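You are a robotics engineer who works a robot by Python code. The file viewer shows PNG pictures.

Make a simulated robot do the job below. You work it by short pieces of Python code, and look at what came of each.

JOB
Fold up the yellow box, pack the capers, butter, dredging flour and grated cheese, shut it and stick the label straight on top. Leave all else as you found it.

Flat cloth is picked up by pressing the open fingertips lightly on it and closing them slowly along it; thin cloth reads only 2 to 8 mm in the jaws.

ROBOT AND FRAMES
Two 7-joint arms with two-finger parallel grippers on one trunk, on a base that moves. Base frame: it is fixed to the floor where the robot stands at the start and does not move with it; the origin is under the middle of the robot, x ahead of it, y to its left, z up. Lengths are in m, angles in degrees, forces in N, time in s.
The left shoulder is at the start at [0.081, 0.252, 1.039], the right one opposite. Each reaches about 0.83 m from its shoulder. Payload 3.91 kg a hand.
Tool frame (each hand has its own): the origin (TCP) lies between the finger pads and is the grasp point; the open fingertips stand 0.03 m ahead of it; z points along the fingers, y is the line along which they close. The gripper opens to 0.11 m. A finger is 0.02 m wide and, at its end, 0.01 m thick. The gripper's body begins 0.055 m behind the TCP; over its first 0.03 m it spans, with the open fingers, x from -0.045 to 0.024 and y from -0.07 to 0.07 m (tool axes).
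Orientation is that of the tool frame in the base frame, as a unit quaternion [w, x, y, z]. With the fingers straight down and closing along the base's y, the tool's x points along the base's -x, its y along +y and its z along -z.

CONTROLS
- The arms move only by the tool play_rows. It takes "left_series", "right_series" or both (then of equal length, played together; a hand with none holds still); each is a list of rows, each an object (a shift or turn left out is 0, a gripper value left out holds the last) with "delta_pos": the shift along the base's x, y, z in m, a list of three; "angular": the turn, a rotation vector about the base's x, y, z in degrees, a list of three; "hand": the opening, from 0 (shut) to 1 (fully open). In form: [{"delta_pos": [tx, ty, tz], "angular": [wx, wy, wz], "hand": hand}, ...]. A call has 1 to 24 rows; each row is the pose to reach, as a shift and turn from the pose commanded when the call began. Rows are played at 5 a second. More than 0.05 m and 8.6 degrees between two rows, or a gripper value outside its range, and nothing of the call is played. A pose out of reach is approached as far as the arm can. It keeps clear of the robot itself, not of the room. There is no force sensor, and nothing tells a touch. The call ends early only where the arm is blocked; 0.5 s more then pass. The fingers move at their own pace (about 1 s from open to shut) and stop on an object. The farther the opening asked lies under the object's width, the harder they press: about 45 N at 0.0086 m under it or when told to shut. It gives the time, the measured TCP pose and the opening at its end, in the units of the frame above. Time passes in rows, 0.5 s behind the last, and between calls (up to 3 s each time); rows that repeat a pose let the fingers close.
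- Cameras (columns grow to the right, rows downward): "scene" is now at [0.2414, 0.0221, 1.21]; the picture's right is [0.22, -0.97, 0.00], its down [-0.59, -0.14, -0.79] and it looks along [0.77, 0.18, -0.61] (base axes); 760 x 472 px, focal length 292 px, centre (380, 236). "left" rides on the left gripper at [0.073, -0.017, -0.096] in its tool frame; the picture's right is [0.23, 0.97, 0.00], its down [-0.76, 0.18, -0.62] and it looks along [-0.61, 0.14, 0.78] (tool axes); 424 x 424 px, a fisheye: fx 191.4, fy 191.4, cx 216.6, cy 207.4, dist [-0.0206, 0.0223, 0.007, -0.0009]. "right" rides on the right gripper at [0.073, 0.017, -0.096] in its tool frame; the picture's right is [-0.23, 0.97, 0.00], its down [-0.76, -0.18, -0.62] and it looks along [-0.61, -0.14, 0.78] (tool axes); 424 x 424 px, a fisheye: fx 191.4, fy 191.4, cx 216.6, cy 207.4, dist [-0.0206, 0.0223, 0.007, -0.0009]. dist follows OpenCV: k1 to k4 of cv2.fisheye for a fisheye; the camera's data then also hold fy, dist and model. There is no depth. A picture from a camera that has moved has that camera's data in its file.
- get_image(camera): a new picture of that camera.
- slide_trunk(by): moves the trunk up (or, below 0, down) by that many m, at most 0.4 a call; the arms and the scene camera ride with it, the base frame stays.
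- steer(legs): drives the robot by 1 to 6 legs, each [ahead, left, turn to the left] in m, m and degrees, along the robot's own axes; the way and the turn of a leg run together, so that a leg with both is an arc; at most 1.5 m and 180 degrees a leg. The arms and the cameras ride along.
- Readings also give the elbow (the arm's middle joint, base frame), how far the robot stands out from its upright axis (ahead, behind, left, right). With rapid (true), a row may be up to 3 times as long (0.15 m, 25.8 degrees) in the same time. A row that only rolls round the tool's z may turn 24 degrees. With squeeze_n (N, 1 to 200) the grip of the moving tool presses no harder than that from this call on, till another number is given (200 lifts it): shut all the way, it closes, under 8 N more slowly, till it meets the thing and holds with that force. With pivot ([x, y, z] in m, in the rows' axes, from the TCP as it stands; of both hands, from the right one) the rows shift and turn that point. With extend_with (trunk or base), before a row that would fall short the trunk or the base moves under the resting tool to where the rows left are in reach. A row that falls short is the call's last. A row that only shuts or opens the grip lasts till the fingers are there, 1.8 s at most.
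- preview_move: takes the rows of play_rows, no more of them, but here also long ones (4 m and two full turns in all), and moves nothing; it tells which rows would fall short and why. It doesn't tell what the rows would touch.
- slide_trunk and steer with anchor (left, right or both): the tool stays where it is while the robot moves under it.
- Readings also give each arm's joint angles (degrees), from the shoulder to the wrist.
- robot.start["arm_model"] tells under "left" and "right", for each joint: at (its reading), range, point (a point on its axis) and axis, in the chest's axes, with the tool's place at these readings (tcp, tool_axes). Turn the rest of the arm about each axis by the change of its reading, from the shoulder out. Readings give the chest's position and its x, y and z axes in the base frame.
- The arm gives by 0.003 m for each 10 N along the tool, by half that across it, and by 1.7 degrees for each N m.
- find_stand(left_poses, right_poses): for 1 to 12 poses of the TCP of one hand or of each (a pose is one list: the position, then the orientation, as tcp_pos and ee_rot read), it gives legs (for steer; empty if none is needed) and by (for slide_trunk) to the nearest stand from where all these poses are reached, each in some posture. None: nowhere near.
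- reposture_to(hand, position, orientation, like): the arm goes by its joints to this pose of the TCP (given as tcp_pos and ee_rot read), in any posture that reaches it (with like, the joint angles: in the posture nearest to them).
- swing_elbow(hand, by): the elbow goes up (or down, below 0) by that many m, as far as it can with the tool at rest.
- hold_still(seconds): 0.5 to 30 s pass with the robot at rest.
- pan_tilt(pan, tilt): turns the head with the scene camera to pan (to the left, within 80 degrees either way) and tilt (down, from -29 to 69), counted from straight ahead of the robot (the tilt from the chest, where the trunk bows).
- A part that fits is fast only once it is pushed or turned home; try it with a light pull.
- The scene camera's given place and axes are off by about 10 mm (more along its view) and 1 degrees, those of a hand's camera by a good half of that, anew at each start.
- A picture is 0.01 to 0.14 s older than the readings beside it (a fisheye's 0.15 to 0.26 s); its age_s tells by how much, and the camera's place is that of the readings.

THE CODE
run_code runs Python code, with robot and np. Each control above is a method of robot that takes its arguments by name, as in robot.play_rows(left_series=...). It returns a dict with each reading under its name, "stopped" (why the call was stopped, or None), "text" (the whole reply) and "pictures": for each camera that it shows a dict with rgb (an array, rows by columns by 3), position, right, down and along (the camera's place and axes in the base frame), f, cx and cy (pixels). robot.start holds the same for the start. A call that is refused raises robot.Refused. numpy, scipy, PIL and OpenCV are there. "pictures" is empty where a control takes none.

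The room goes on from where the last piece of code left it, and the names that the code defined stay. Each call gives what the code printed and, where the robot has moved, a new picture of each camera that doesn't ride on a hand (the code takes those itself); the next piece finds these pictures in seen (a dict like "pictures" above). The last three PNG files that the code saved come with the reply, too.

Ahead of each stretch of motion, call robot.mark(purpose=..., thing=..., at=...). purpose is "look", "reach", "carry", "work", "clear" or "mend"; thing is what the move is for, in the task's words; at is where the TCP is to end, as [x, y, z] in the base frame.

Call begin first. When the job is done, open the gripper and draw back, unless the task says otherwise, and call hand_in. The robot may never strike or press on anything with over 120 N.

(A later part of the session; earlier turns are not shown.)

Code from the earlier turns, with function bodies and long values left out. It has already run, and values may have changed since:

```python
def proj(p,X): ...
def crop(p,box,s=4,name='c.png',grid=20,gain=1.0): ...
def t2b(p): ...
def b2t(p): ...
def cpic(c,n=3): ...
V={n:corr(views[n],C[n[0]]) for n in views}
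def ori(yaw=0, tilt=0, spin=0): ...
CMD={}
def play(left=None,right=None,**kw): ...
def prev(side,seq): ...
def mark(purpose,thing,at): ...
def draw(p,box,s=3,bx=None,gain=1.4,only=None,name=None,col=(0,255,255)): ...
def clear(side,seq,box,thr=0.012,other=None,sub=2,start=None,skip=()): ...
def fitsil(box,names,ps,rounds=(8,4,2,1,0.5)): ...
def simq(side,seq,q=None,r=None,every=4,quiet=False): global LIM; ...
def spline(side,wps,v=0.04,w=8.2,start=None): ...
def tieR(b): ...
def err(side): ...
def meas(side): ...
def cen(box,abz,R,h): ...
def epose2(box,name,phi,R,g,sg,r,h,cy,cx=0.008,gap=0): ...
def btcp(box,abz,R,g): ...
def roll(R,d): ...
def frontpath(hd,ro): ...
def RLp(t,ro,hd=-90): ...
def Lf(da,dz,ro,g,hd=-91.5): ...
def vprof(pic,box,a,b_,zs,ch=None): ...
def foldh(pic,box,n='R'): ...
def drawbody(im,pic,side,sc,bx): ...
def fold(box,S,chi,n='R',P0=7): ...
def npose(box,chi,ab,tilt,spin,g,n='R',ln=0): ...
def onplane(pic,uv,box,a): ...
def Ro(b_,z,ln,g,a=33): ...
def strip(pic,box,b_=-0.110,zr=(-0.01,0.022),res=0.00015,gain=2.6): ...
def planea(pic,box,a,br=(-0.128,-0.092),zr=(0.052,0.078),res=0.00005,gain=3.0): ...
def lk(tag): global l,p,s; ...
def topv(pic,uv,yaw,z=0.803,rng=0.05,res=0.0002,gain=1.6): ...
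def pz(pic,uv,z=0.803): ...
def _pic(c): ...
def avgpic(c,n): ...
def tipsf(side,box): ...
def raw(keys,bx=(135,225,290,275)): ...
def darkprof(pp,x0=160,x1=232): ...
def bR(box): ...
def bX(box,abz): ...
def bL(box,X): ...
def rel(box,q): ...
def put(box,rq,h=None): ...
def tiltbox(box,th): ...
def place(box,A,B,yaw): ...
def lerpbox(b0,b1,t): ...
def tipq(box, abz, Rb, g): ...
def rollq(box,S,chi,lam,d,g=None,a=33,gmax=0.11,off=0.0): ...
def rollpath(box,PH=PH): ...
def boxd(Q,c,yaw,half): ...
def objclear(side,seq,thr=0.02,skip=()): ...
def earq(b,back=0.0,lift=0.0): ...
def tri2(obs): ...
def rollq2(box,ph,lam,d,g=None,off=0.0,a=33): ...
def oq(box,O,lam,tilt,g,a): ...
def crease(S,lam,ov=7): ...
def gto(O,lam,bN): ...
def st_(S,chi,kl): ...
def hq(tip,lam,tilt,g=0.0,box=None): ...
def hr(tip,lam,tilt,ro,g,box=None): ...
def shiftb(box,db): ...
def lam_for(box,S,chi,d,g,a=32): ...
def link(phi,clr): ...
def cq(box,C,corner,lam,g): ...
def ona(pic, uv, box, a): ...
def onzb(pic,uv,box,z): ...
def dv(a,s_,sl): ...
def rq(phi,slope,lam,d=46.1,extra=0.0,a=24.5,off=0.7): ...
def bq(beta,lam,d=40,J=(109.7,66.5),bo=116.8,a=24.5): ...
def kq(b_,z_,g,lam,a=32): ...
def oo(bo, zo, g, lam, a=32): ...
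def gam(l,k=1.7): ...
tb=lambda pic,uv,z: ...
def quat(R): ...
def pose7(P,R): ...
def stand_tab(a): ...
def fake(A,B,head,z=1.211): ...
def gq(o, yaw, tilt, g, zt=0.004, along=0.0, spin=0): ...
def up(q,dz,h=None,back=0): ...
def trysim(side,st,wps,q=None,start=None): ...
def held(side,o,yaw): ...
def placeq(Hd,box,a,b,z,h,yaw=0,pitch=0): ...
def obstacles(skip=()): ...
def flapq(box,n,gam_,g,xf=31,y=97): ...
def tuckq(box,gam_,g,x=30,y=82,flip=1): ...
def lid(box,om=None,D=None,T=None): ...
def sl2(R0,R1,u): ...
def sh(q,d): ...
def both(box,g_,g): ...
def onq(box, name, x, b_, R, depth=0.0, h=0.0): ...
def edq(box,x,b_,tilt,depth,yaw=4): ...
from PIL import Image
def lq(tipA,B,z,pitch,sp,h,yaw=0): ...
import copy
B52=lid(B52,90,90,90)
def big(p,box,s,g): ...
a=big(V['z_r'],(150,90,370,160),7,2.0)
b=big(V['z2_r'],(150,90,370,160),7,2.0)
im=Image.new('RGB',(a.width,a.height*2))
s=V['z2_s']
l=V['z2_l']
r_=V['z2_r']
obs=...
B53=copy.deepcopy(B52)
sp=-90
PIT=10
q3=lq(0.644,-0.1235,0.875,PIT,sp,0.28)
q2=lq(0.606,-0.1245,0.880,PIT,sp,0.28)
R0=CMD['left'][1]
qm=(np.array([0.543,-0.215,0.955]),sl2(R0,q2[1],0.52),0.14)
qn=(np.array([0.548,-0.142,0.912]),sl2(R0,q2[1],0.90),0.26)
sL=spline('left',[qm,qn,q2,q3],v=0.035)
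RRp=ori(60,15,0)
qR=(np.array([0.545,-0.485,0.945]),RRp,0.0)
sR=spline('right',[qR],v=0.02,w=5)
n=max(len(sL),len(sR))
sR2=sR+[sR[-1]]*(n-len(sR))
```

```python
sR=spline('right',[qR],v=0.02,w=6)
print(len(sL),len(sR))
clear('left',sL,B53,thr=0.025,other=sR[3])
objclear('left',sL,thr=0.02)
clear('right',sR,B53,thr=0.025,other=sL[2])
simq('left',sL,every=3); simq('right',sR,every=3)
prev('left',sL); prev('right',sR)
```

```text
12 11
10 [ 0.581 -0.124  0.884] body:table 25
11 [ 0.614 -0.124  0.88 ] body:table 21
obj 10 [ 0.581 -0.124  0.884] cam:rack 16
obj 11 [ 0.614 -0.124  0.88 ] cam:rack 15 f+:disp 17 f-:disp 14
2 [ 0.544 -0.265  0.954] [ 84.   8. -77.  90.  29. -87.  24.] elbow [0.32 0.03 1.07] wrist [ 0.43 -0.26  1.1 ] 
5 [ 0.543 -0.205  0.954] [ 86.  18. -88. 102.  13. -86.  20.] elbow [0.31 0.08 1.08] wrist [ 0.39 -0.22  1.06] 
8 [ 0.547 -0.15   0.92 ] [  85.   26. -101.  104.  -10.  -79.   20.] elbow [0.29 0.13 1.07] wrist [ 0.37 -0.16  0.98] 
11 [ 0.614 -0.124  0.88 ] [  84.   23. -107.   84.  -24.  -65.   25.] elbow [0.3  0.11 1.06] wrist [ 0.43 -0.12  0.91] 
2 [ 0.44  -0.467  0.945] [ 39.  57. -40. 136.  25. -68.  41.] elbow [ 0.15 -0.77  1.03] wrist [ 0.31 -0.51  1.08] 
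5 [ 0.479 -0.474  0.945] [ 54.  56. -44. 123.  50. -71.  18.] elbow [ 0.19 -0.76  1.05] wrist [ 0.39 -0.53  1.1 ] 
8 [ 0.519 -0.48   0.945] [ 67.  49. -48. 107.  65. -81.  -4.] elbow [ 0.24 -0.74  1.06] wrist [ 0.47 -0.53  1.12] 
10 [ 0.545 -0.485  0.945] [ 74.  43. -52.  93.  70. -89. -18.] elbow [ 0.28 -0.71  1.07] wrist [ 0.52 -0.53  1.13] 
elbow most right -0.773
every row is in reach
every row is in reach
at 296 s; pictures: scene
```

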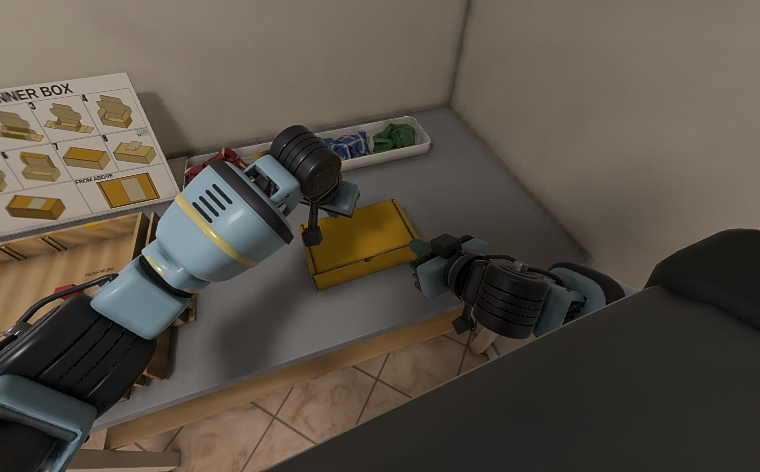

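```python
RRp=ori(45,15,0)
qR=(np.array([0.55,-0.48,0.945]),RRp,0.0)
qRm=(np.array([0.485,-0.455,0.948]),ori(14,40,0),0.0)
sR=spline('right',[qRm,qR],v=0.025,w=6)
sL=spline('left',[qm,qn,q2,q3],v=0.035)
a,b=sL[-2],sL[-1]
sL=sL[:-1]+[((a[0]*0.35+b[0]*0.65),b[1],b[2]),b]
print(len(sL),len(sR))
clear('right',sR,B53,thr=0.025,other=sL[2])
simq('right',sR,every=2)
for q in sL: print(np.round(q[0]+0.03*q[1][:,2],3),round(q[2],2))
```

```text
13 11
1 [ 0.452 -0.456  0.947] [ 39.  48. -38. 135.  17. -77.  49.] elbow [ 0.16 -0.74  0.99] wrist [ 0.31 -0.49  1.07] 
3 [ 0.488 -0.455  0.948] [ 49.  45. -39. 126.  32. -82.  41.] elbow [ 0.2  -0.72  1.  ] wrist [ 0.37 -0.49  1.1 ] 
5 [ 0.514 -0.458  0.948] [ 56.  44. -41. 117.  43. -83.  28.] elbow [ 0.23 -0.72  1.02] wrist [ 0.42 -0.49  1.11] 
7 [ 0.536 -0.464  0.947] [ 63.  42. -43. 107.  53. -85.  15.] elbow [ 0.25 -0.71  1.03] wrist [ 0.46 -0.5   1.12] 
9 [ 0.548 -0.474  0.946] [ 68.  41. -45.  98.  60. -90.   3.] elbow [ 0.27 -0.7   1.05] wrist [ 0.5  -0.51  1.13] 
10 [ 0.55  -0.48   0.945] [ 70.  40. -46.  95.  62. -92.  -3.] elbow [ 0.28 -0.69  1.05] wrist [ 0.52 -0.51  1.13] 
elbow most right -0.748
[ 0.561 -0.309  0.924] 0.02
[ 0.562 -0.287  0.927] 0.05
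[ 0.563 -0.265  0.93 ] 0.07
[ 0.564 -0.244  0.933] 0.1
[ 0.566 -0.223  0.935] 0.13
[ 0.567 -0.204  0.937] 0.15
[ 0.57  -0.184  0.932] 0.19
[ 0.572 -0.166  0.922] 0.22
[ 0.575 -0.149  0.91 ] 0.25
[ 0.584 -0.133  0.895] 0.27
[ 0.611 -0.124  0.879] 0.28
[ 0.632 -0.124  0.876] 0.28
[ 0.644 -0.124  0.875] 0.28
at 296 s; pictures: none, as the robot has not moved
```

```python
n=max(len(sL),len(sR)); sR2=sR+[sR[-1]]*(n-len(sR))
mark('reach','label',q3[0])
r=play(left=sL,right=sR2)
V['lb_s']=cpic('scene',3); V['lb_l']=cpic('left',3); V['lb_r']=cpic('right',3)
crop(V['lb_s'],(150,160,330,300),s=6,name='a.png',grid=20,gain=1.4)
Image.fromarray(gam(V['lb_l'],1.3)['rgb']).resize((848,848),Image.LANCZOS).save('b.png')
Image.fromarray(gam(V['lb_r'],1.3)['rgb']).resize((848,848),Image.LANCZOS).save('c.png')
```

```text
left tcp [ 0.6135 -0.1245  0.8811] err mm [-0.9 -1.   0.9] deg [0.  0.1 0.2] gap 0.0305 q [84.5, 22.7, -106.7, 84.1, -23.2, -65.2, 25.0] elbow [0.297 0.112 1.062]
right tcp [ 0.5512 -0.476   0.9438] err mm [ 1.2  4.  -1.2] deg [ 0.5 -0.6  0.2] gap 0.0 q [69.1, 39.3, -44.4, 94.9, 61.2, -92.1, -3.3] elbow [ 0.274 -0.691  1.046]
t 299.3 stopped None out [0.667, 0.28, 0.429, 0.528] chest [ 0.012 -0.258  1.21 ]
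at 299 s; pictures: scene, a.png, b.png, c.png
```

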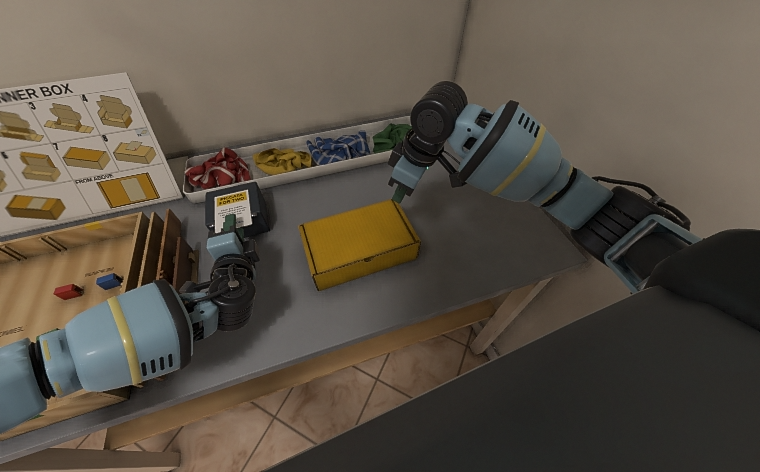

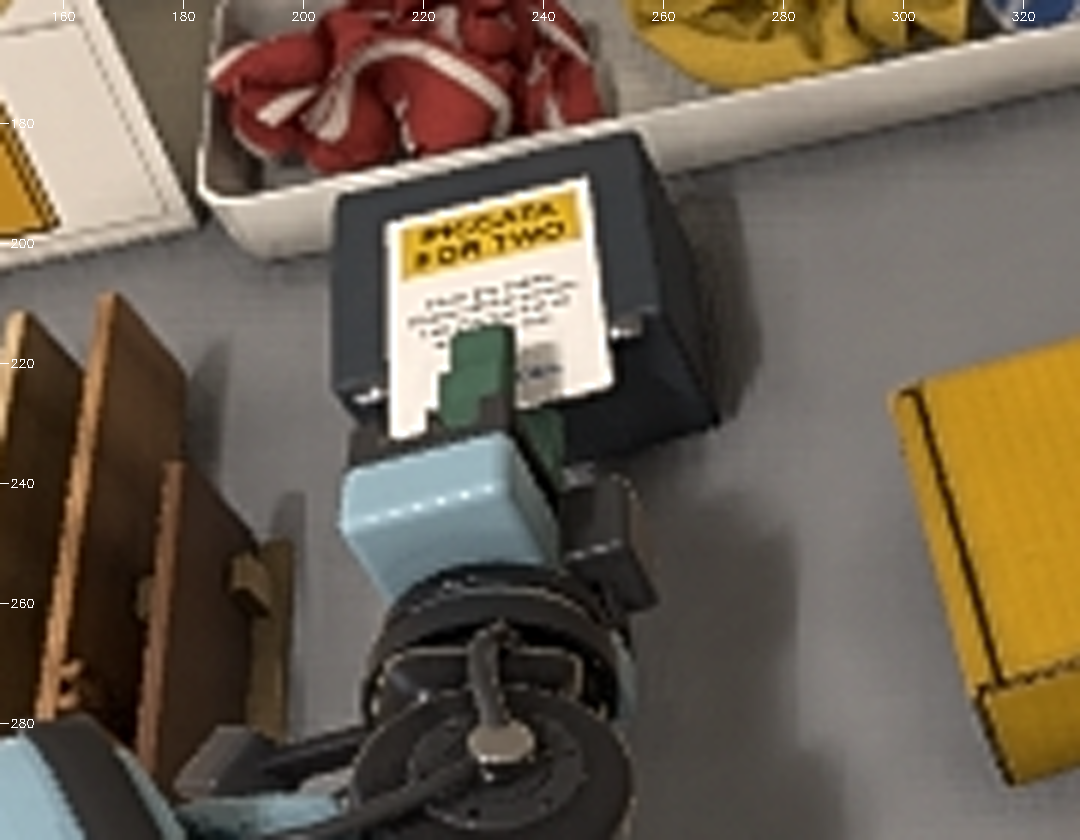

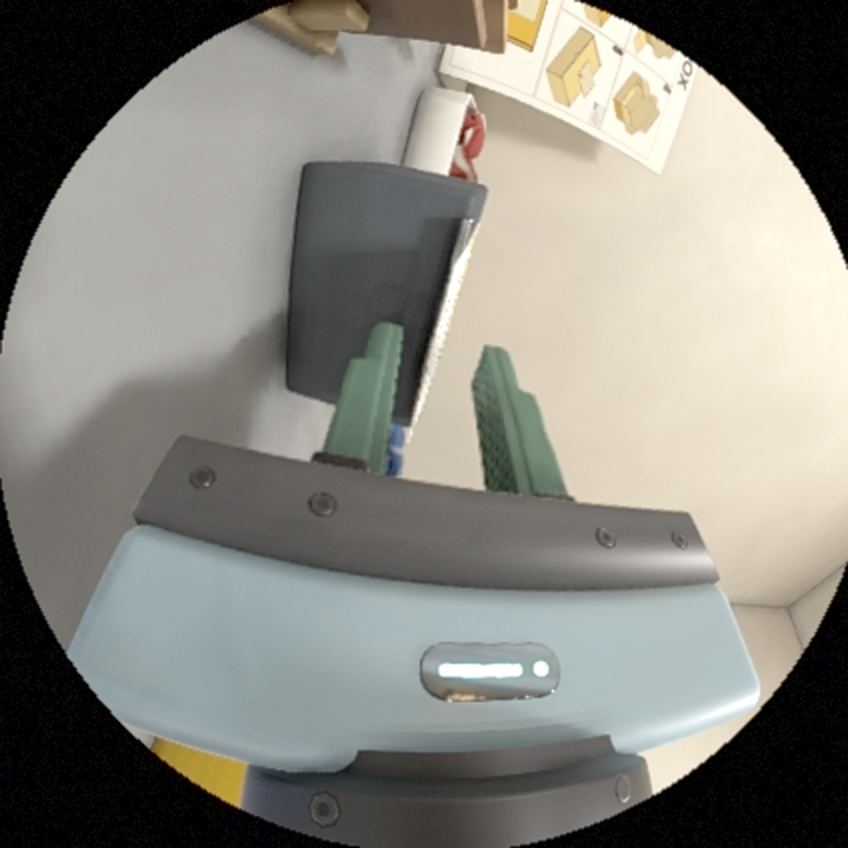

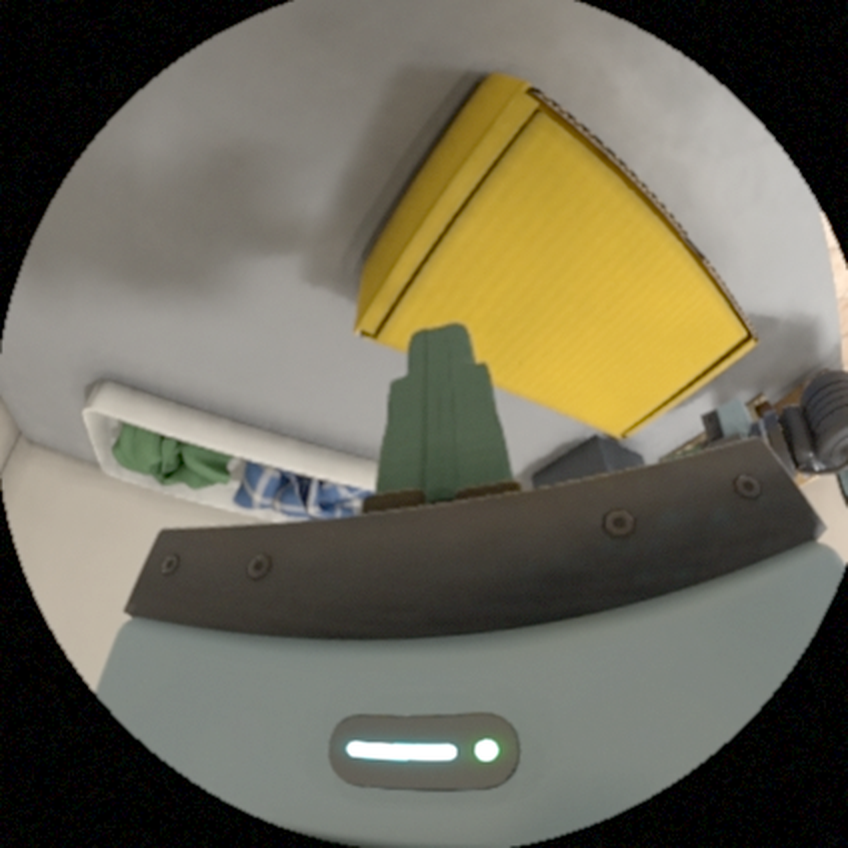

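```python
from PIL import ImageDraw
def overlay(p,polys,box,s,name,gain=1.3,cols=None):
    x0,y0,x1,y1=box
    im=Image.fromarray(np.clip(p['rgb'][y0:y1,x0:x1]*gain,0,255).astype(np.uint8)).resize(((x1-x0)*s,(y1-y0)*s),Image.BICUBIC)
    d=ImageDraw.Draw(im)
    for i,pl in enumerate(polys):
        pl=np.array(pl); pts=[]
        for a,b in zip(pl,np.roll(pl,-1,0)):
            for u in np.linspace(0,1,10): pts.append(a+(b-a)*u)
        uv=np.array([proj(p,t2b(x))[0] for x in pts])
        d.line([((u-x0+0.0)*s,(v-y0+0.0)*s) for u,v in uv],fill=(cols[i] if cols else (0,255,255)),width=1)
    im.save(name)
labp=[[0.6272,-0.0843,0.8745],[0.6280,-0.1603,0.8745],[0.7418,-0.1599,0.875],[0.741,-0.0838,0.875]]
P,R=meas('left')[:2] if isinstance(meas('left'),(tuple,list)) else (None,None)
print(P,R)
g=0.0305/2
pads=[[P+R@np.array([x,sg*g,z]) for x,z in [(-0.01,0.03),(0.01,0.03),(0.01,0),(-0.01,0)]] for sg in (1,-1)]
overlay(V['lb_l'],[labp]+pads,(160,90,300,250),6,'a.png',cols=[(255,0,0),(0,255,255),(0,255,255)])
overlay(V['lb_s'],[labp]+pads,(195,175,275,255),12,'b.png',cols=[(255,0,0),(0,255,255),(0,255,255)])
crop(V['lb_l'],(260,5,340,85),s=12,name='c.png',grid=20,gain=1.2)
```

```text
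[ 0.6135 -0.1245  0.8811] [[-0.0032  0.176   0.9844]
 [ 1.      0.0006  0.0031]
 [ 0.      0.9844 -0.176 ]]
at 299 s; pictures: a.png, b.png, c.png
```

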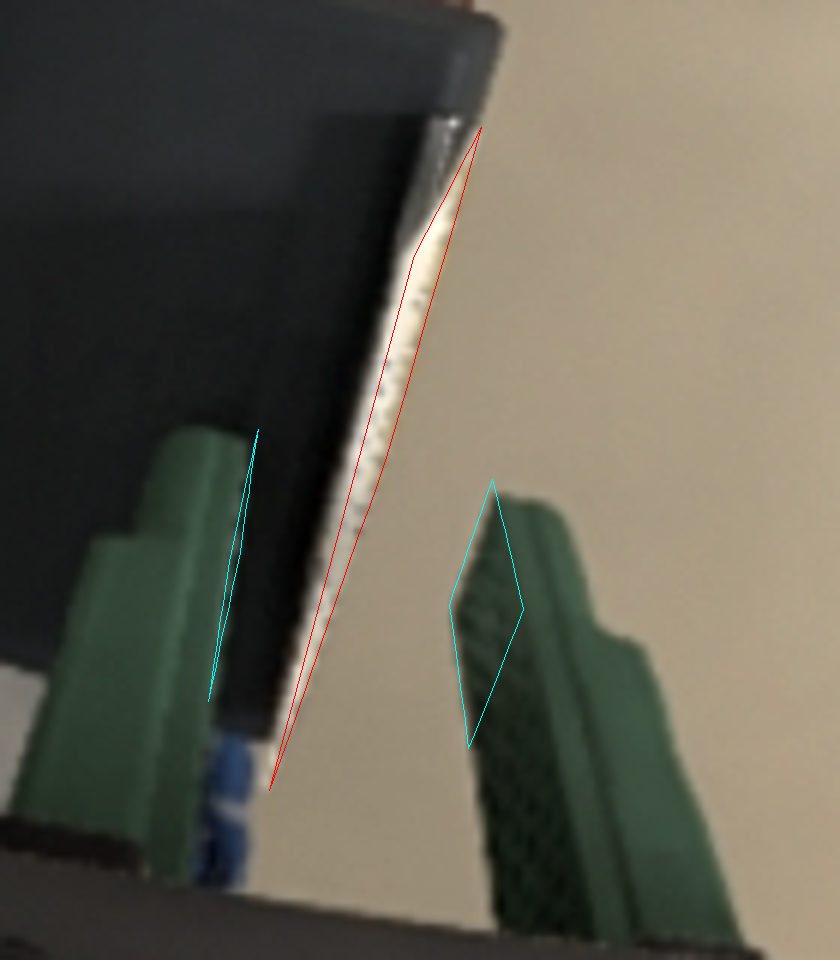

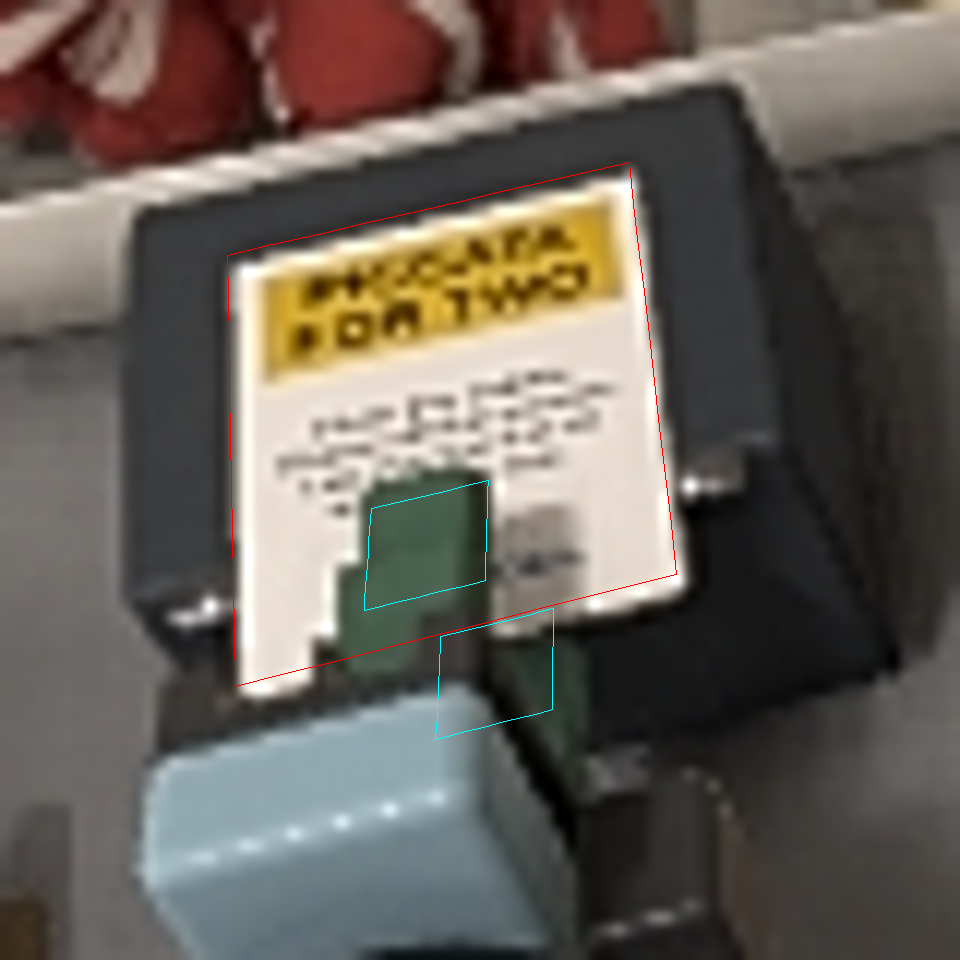

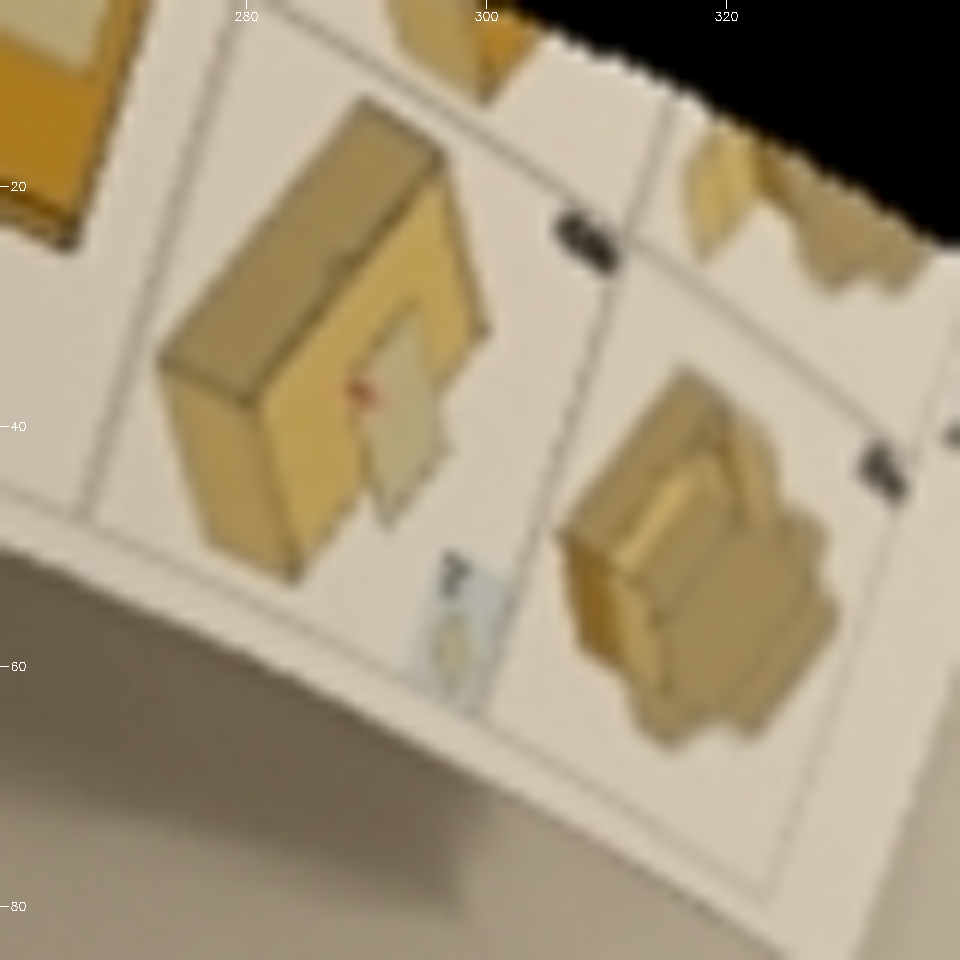

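```python
qc=(q3[0]+np.array([0.001,0,-0.0012]),q3[1],0.0)
mark('reach','label',qc[0])
r=play(left=[qc]*3,squeeze_n=25)
V['lc_s']=cpic('scene',3); V['lc_l']=cpic('left',3)
crop(V['lc_s'],(195,175,275,255),s=12,name='a.png',grid=20,gain=1.3)
crop(V['lc_l'],(160,90,300,250),s=6,name='b.png',grid=20,gain=1.4)
```

```text
left tcp [ 0.6153 -0.1232  0.8798] err mm [-0.1  0.3  0.8] deg [0.1 0.  0.2] gap 0.0043 q [84.3, 22.6, -106.6, 83.6, -23.4, -64.9, 25.1] elbow [0.295 0.111 1.065]
t 300.5 stopped None out [0.666, 0.28, 0.428, 0.528] chest [ 0.012 -0.258  1.21 ]
at 301 s; pictures: scene, a.png, b.png
```

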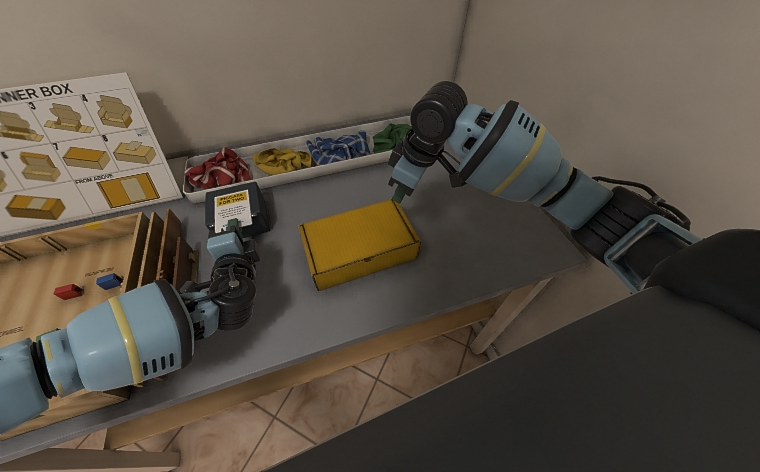

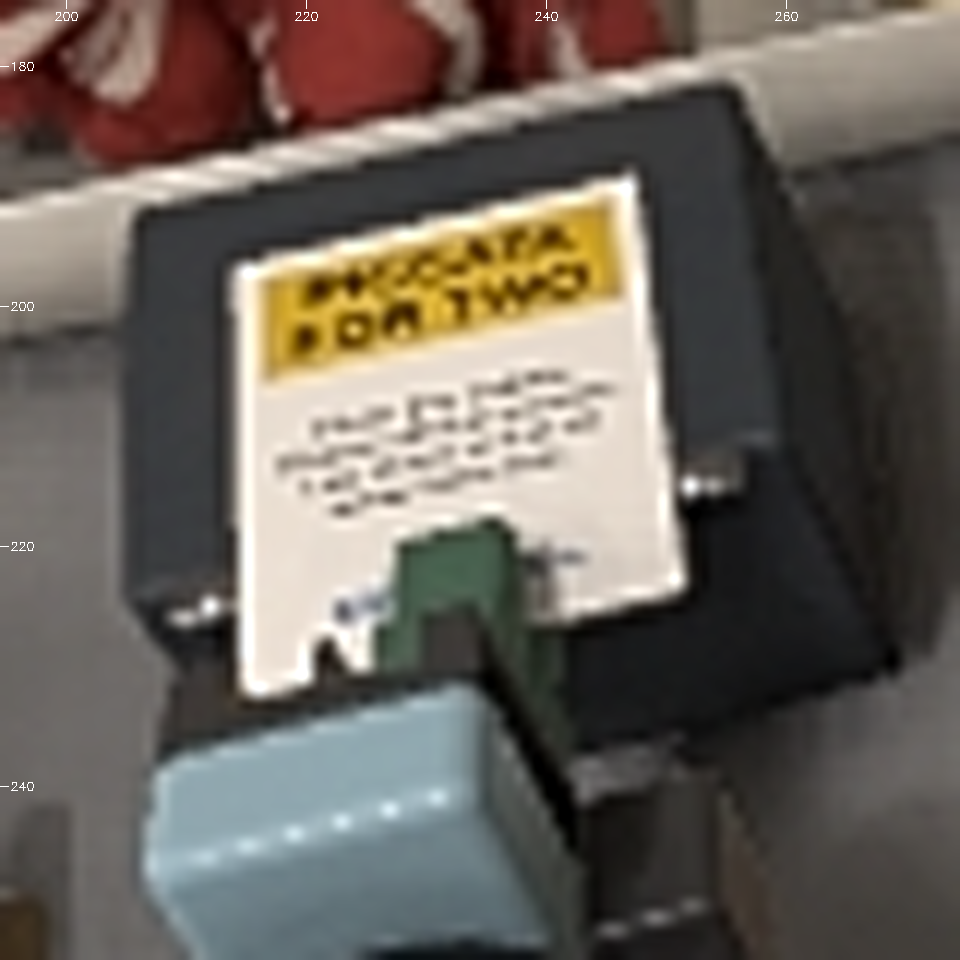

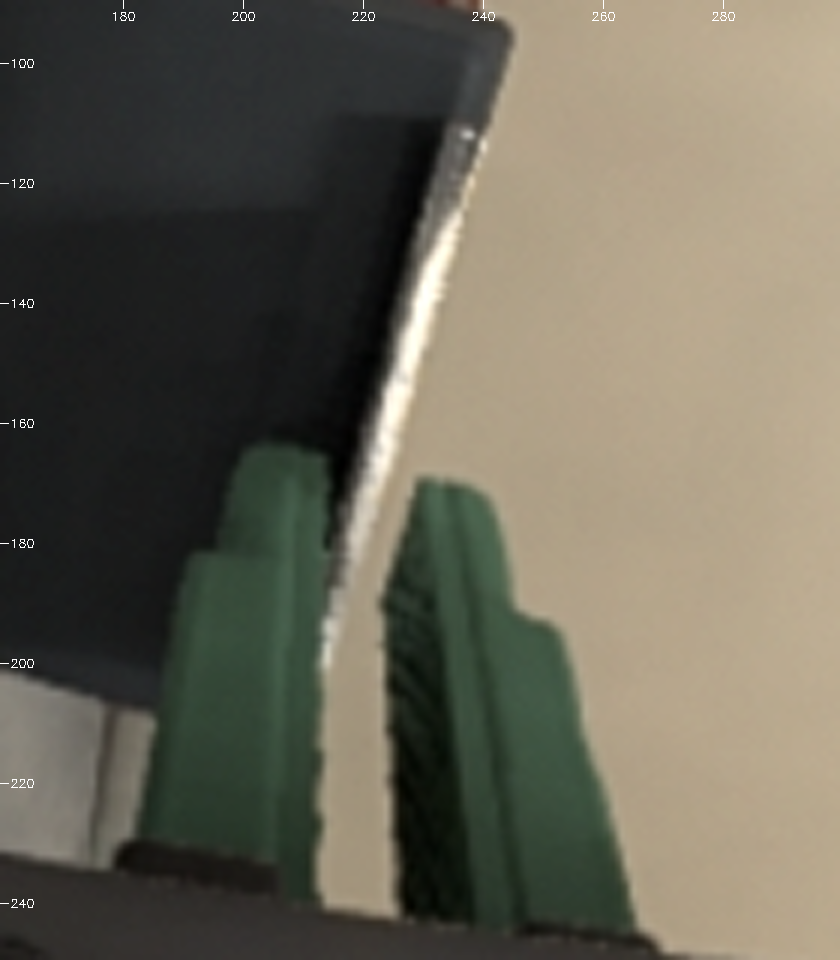

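```python
rr=robot.get_image(camera='left'); print(rr['t'],rr.get('left_finger_gap'))
V['lc_l']=cpic('left',3);V['lc_s']=cpic('scene',3)
crop(V['lc_s'],(195,175,275,255),s=12,name='a.png',grid=20,gain=1.3)
crop(V['lc_l'],(160,90,300,250),s=6,name='b.png',grid=20,gain=1.4)
```

```text
Traceback (most recent call last):
  File "code302", line 1, in <module>
    rr=robot.get_image(camera='left'); print(rr['t'],rr.get('left_finger_gap'))
                                             ~~^^^^^
KeyError: 't'
at 301 s; pictures: none, as the robot has not moved
```

```python
print(rr['text'][:300])
V['lc_l']=cpic('left',3);V['lc_s']=cpic('scene',3)
crop(V['lc_s'],(195,175,275,255),s=12,name='a.png',grid=20,gain=1.3)
crop(V['lc_l'],(160,90,300,250),s=6,name='b.png',grid=20,gain=1.4)
```

```text
taken
at 301 s; pictures: a.png, b.png
```

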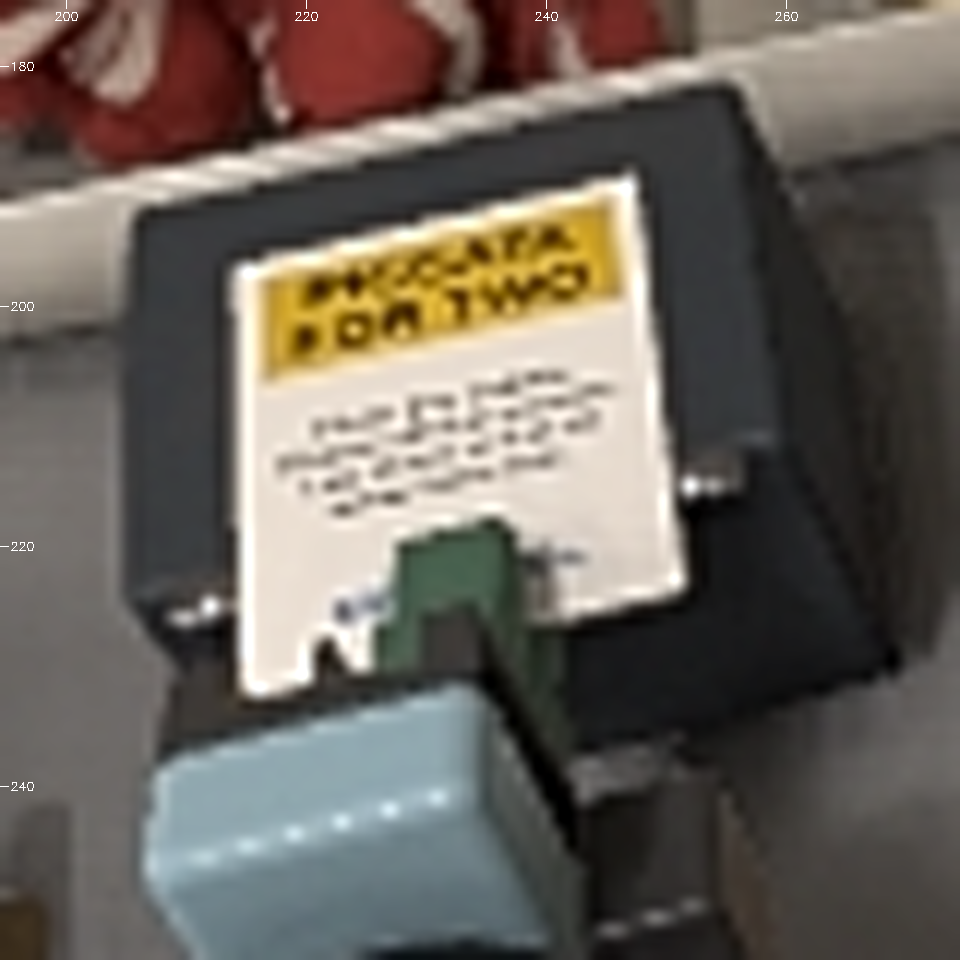

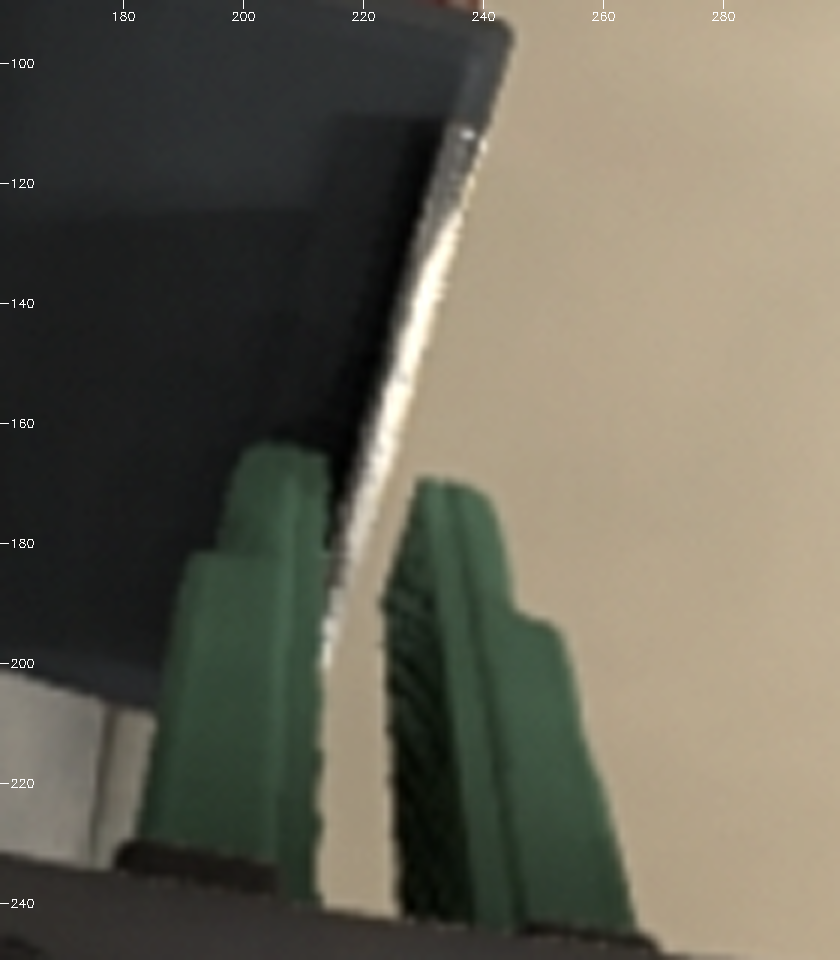

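```python
seq=[sh(qc,np.array([0.0,0,dz])) for dz in (0.004,0.010,0.017,0.025)]
mark('work','label',seq[-1][0])
r=play(left=seq)
V['ld_s']=cpic('scene',3); V['ld_l']=cpic('left',3)
crop(V['ld_s'],(190,165,280,255),s=11,name='a.png',grid=20,gain=1.3)
crop(V['ld_l'],(120,80,300,250),s=6,name='b.png',grid=20,gain=1.4)
```

```text
left tcp [ 0.6147 -0.1244  0.9055] err mm [-0.8 -0.9  1.5] deg [ 0.1 -0.   0.2] gap 0.0 q [87.1, 24.0, -106.4, 87.7, -20.5, -66.2, 22.9] elbow [0.299 0.12  1.079]
t 301.8 stopped None out [0.665, 0.28, 0.435, 0.528] chest [ 0.012 -0.258  1.211]
at 302 s; pictures: scene, a.png, b.png
```

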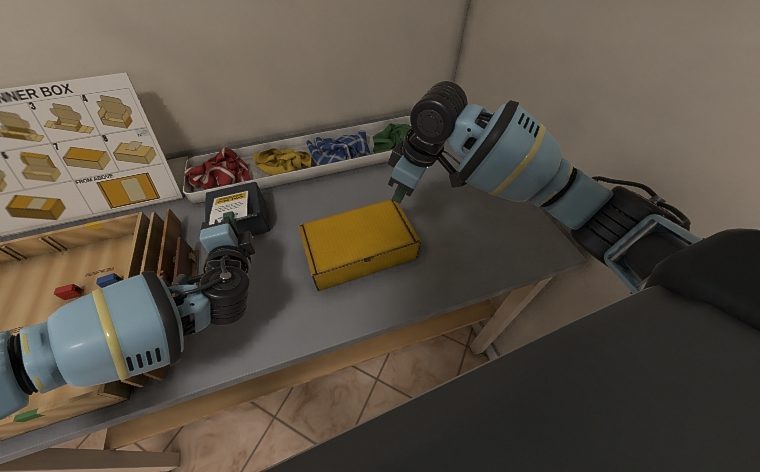

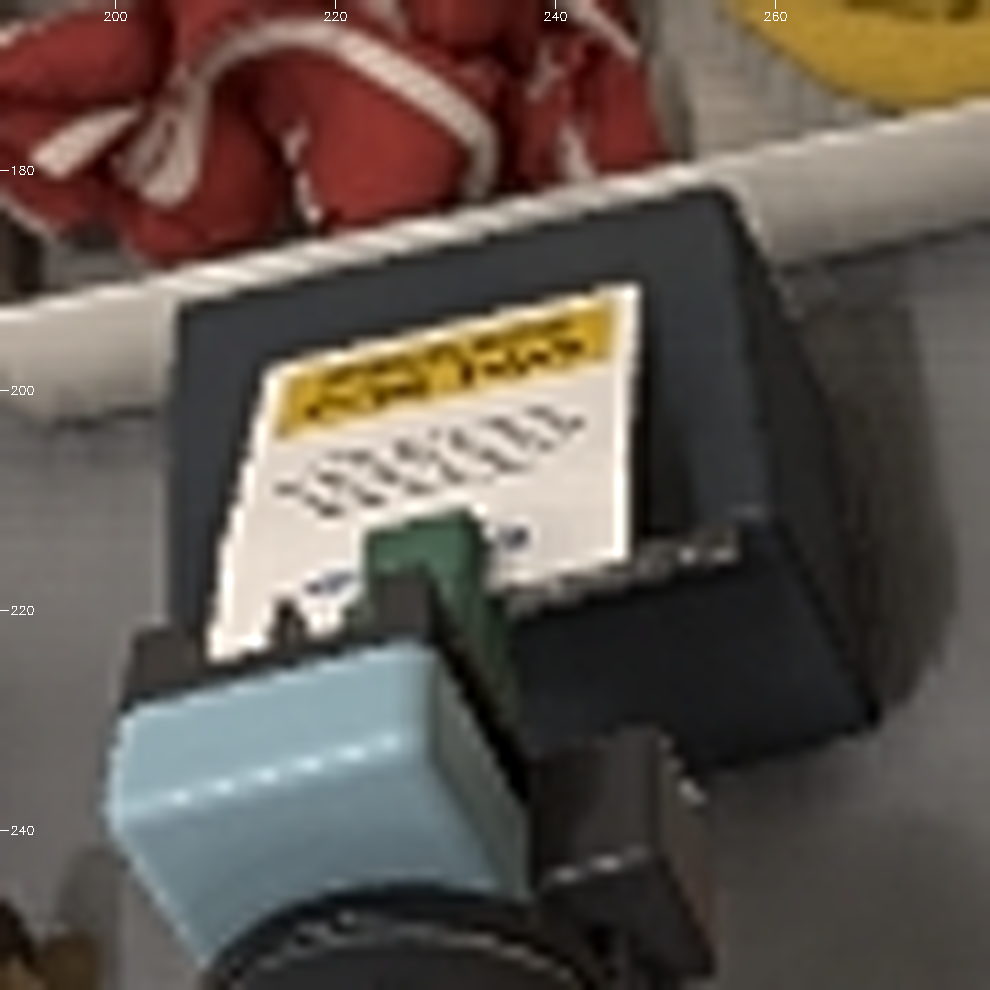

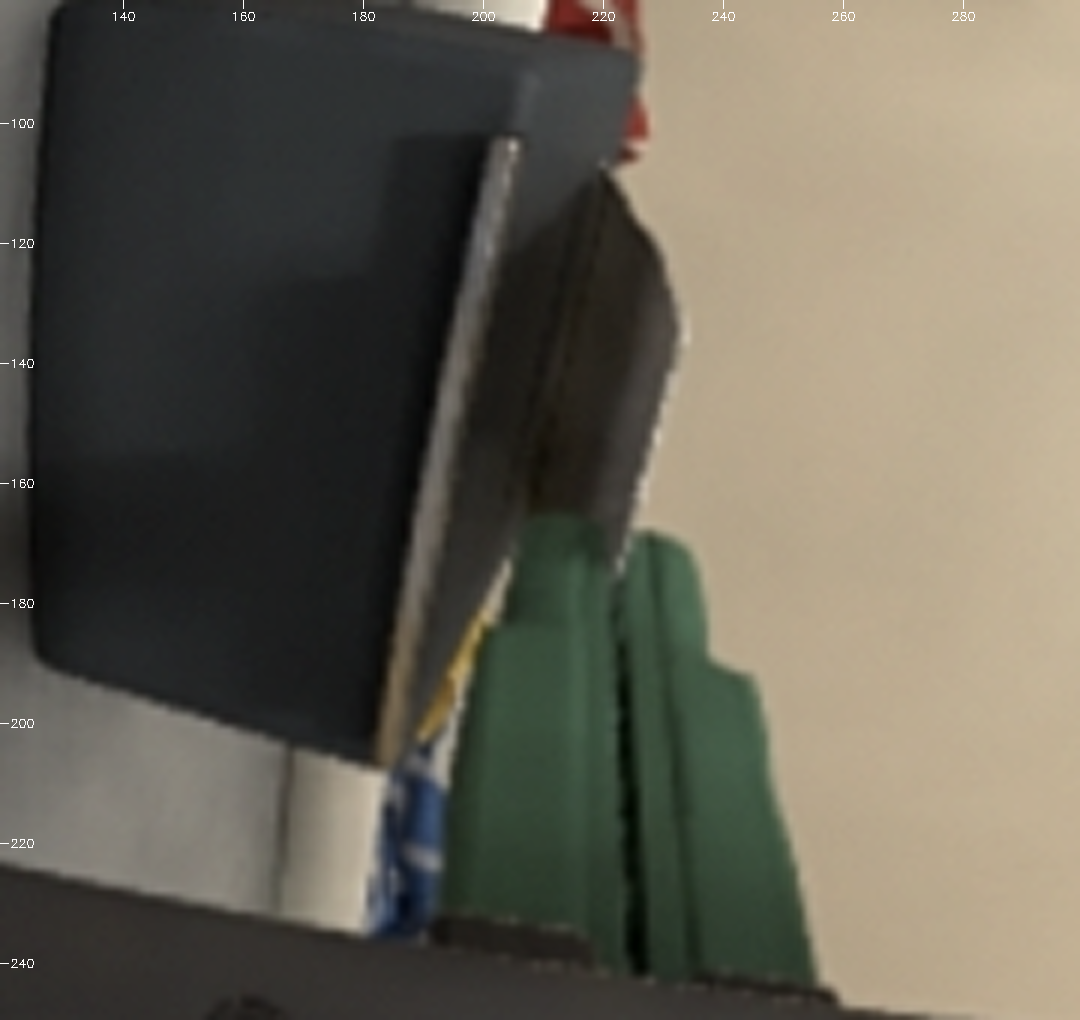

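```python
w1=lq(0.640,-0.126,0.922,10,sp,0.0)
w2=lq(0.600,-0.185,0.945,10,sp,0.0)
seq=spline('left',[w1,w2],v=0.028)
print(len(seq))
mark('carry','label',lq(0.494,-0.373,0.885,10,sp,0)[0])
r=play(left=seq)
V['le_s']=cpic('scene',3); V['le_l']=cpic('left',3); V['le_r']=cpic('right',3)
crop(V['le_s'],(200,160,310,260),s=10,name='a.png',grid=10,gain=1.3)
crop(V['le_l'],(120,80,300,250),s=6,name='b.png',grid=10,gain=1.6)
Image.fromarray(gam(V['le_r'],1.3)['rgb']).resize((848,848),Image.LANCZOS).save('c.png')
```

```text
4
left tcp [ 0.5695 -0.185   0.9519] err mm [-0.9  0.   1.7] deg [0.1 0.  0.2] gap 0.0 q [88.9, 19.9, -104.2, 98.6, -15.4, -79.2, 15.5] elbow [0.311 0.096 1.087]
t 303.1 stopped None out [0.617, 0.28, 0.404, 0.528] chest [ 0.012 -0.258  1.21 ]
at 303 s; pictures: scene, a.png, b.png, c.png
```

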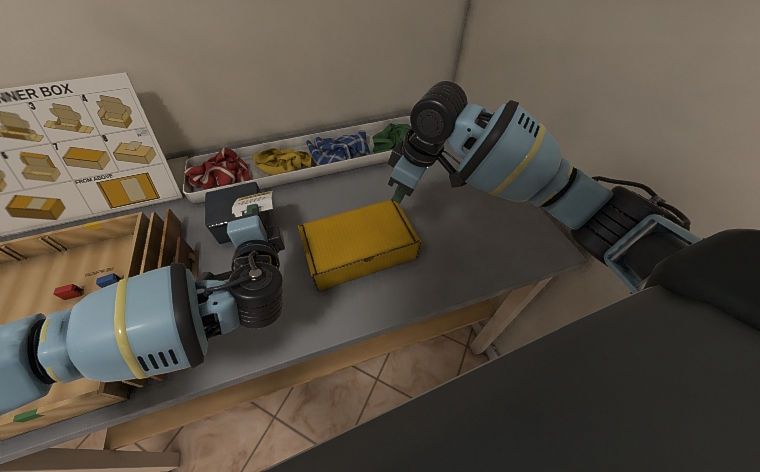

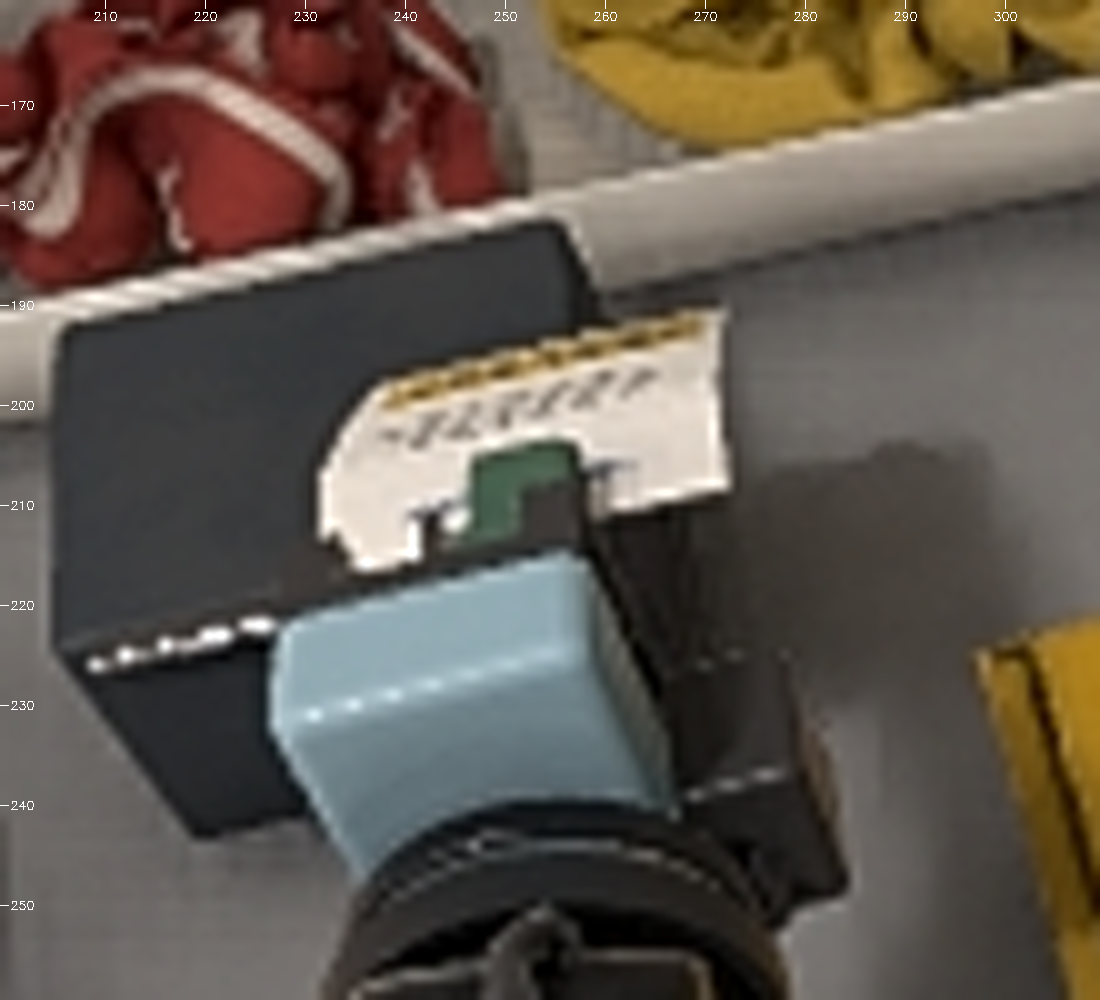

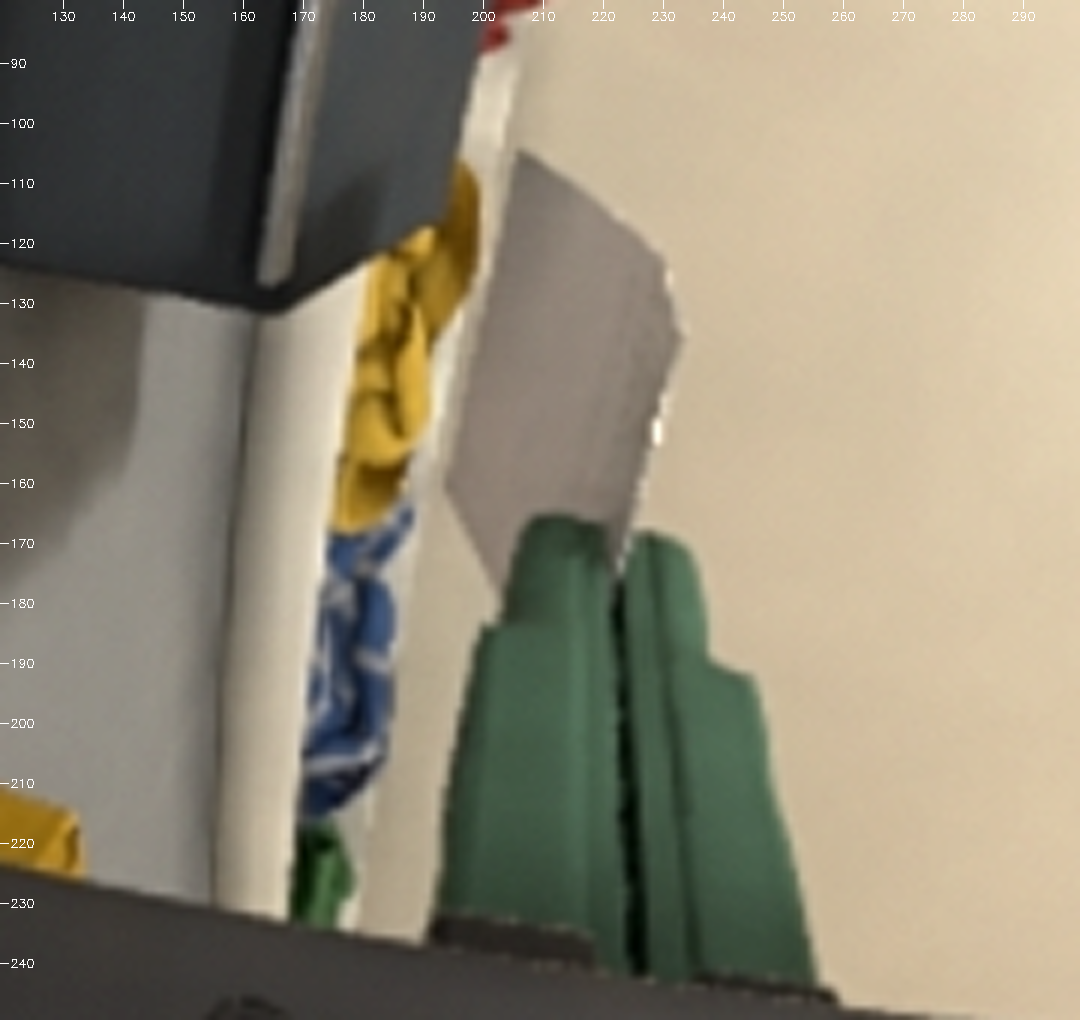

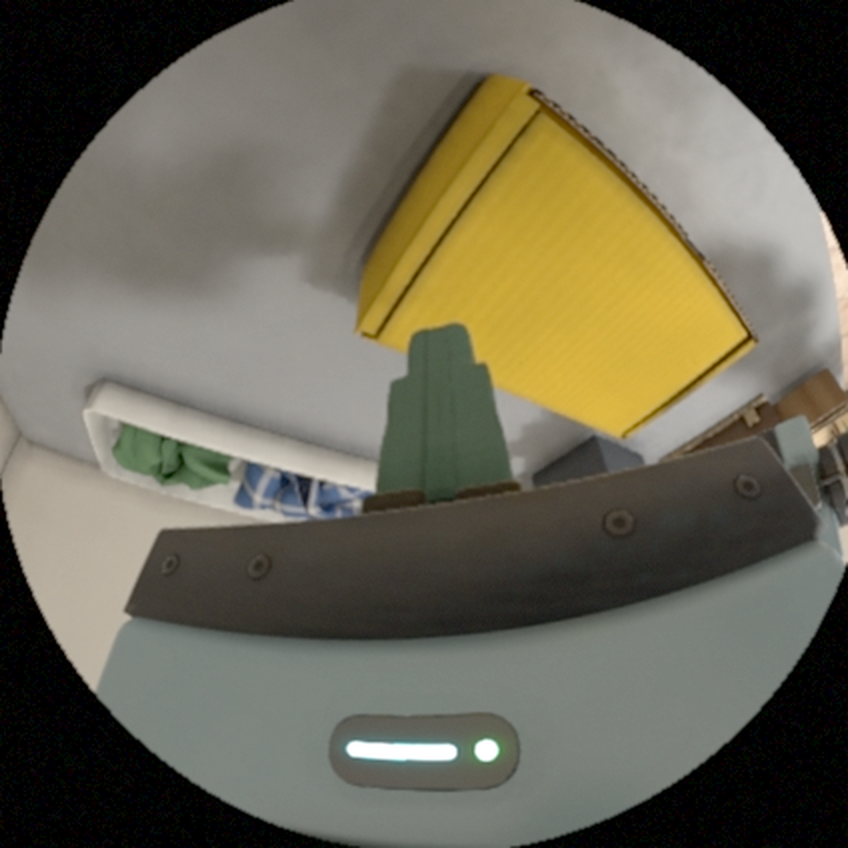

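```python
s=V['le_s'];l=V['le_l']
P,R=meas('left')[:2]
obs={'BL':[(s,(238.3,197.3)),(l,(205.8,104.2))],
     'BR':[(s,(271.8,190.4)),(l,(193.3,160))],
     'FL':[(s,(232.3,217)),(l,(233.5,135.5))]}
for k,o in obs.items():
    X,e=tri2(o); print(k,np.round(X,4),e,'tool',np.round(R.T@(X-P)*1000,1))
# rays of the left camera in tool frame intersected with planes
def ray_tool(pic,uv,P,R):
    a=tb(pic,uv,0.5); c=b2t(np.array(pic['position'])); d=a-c; d/=np.linalg.norm(d)
    if (proj(pic,t2b(c+0.1*d))[0]-uv).__abs__().max()>2: d=-d
    return R.T@(c-P),R.T@d
for nm,uv,xx in [('BL',(205.8,104.2),0.039),('BR',(193.3,160),-0.037),('FL',(233.5,135.5),0.039),('k1',(230,122.5),0.039)]:
    c,d=ray_tool(l,np.array(uv),P,R); t=(xx-c[0])/d[0]; print(nm,np.round((c+t*d)*1000,1))
c,d=ray_tool(s,np.array((272.6,208.3)),P,R); t=(0-c[1])/d[1]; print('FR on pad plane',np.round((c+t*d)*1000,1))
```

```text
BL [ 0.684  -0.1456  0.9054] [array([-0.8, -0.2]), array([-1. ,  0.9])] tool [ 38.8 -25.9 121. ]
BR [ 0.6828 -0.2179  0.9048] [array([-0.6, -0.4]), array([-1. ,  0.7])] tool [-33.5 -26.7 119.5]
FL [ 0.5835 -0.146   0.9475] [array([-0.4, -0.1]), array([-0.8,  0.7])] tool [38.9 -2.  14.6]
BL [ 39.  -25.3 129.1]
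BR [-37.  -25.9 129.6]
FL [39.  -1.3 16.5]
k1 [39.  -1.2 53.9]
FR on pad plane [-36.7   0.    7.6]
at 303 s; pictures: none, as the robot has not moved
```

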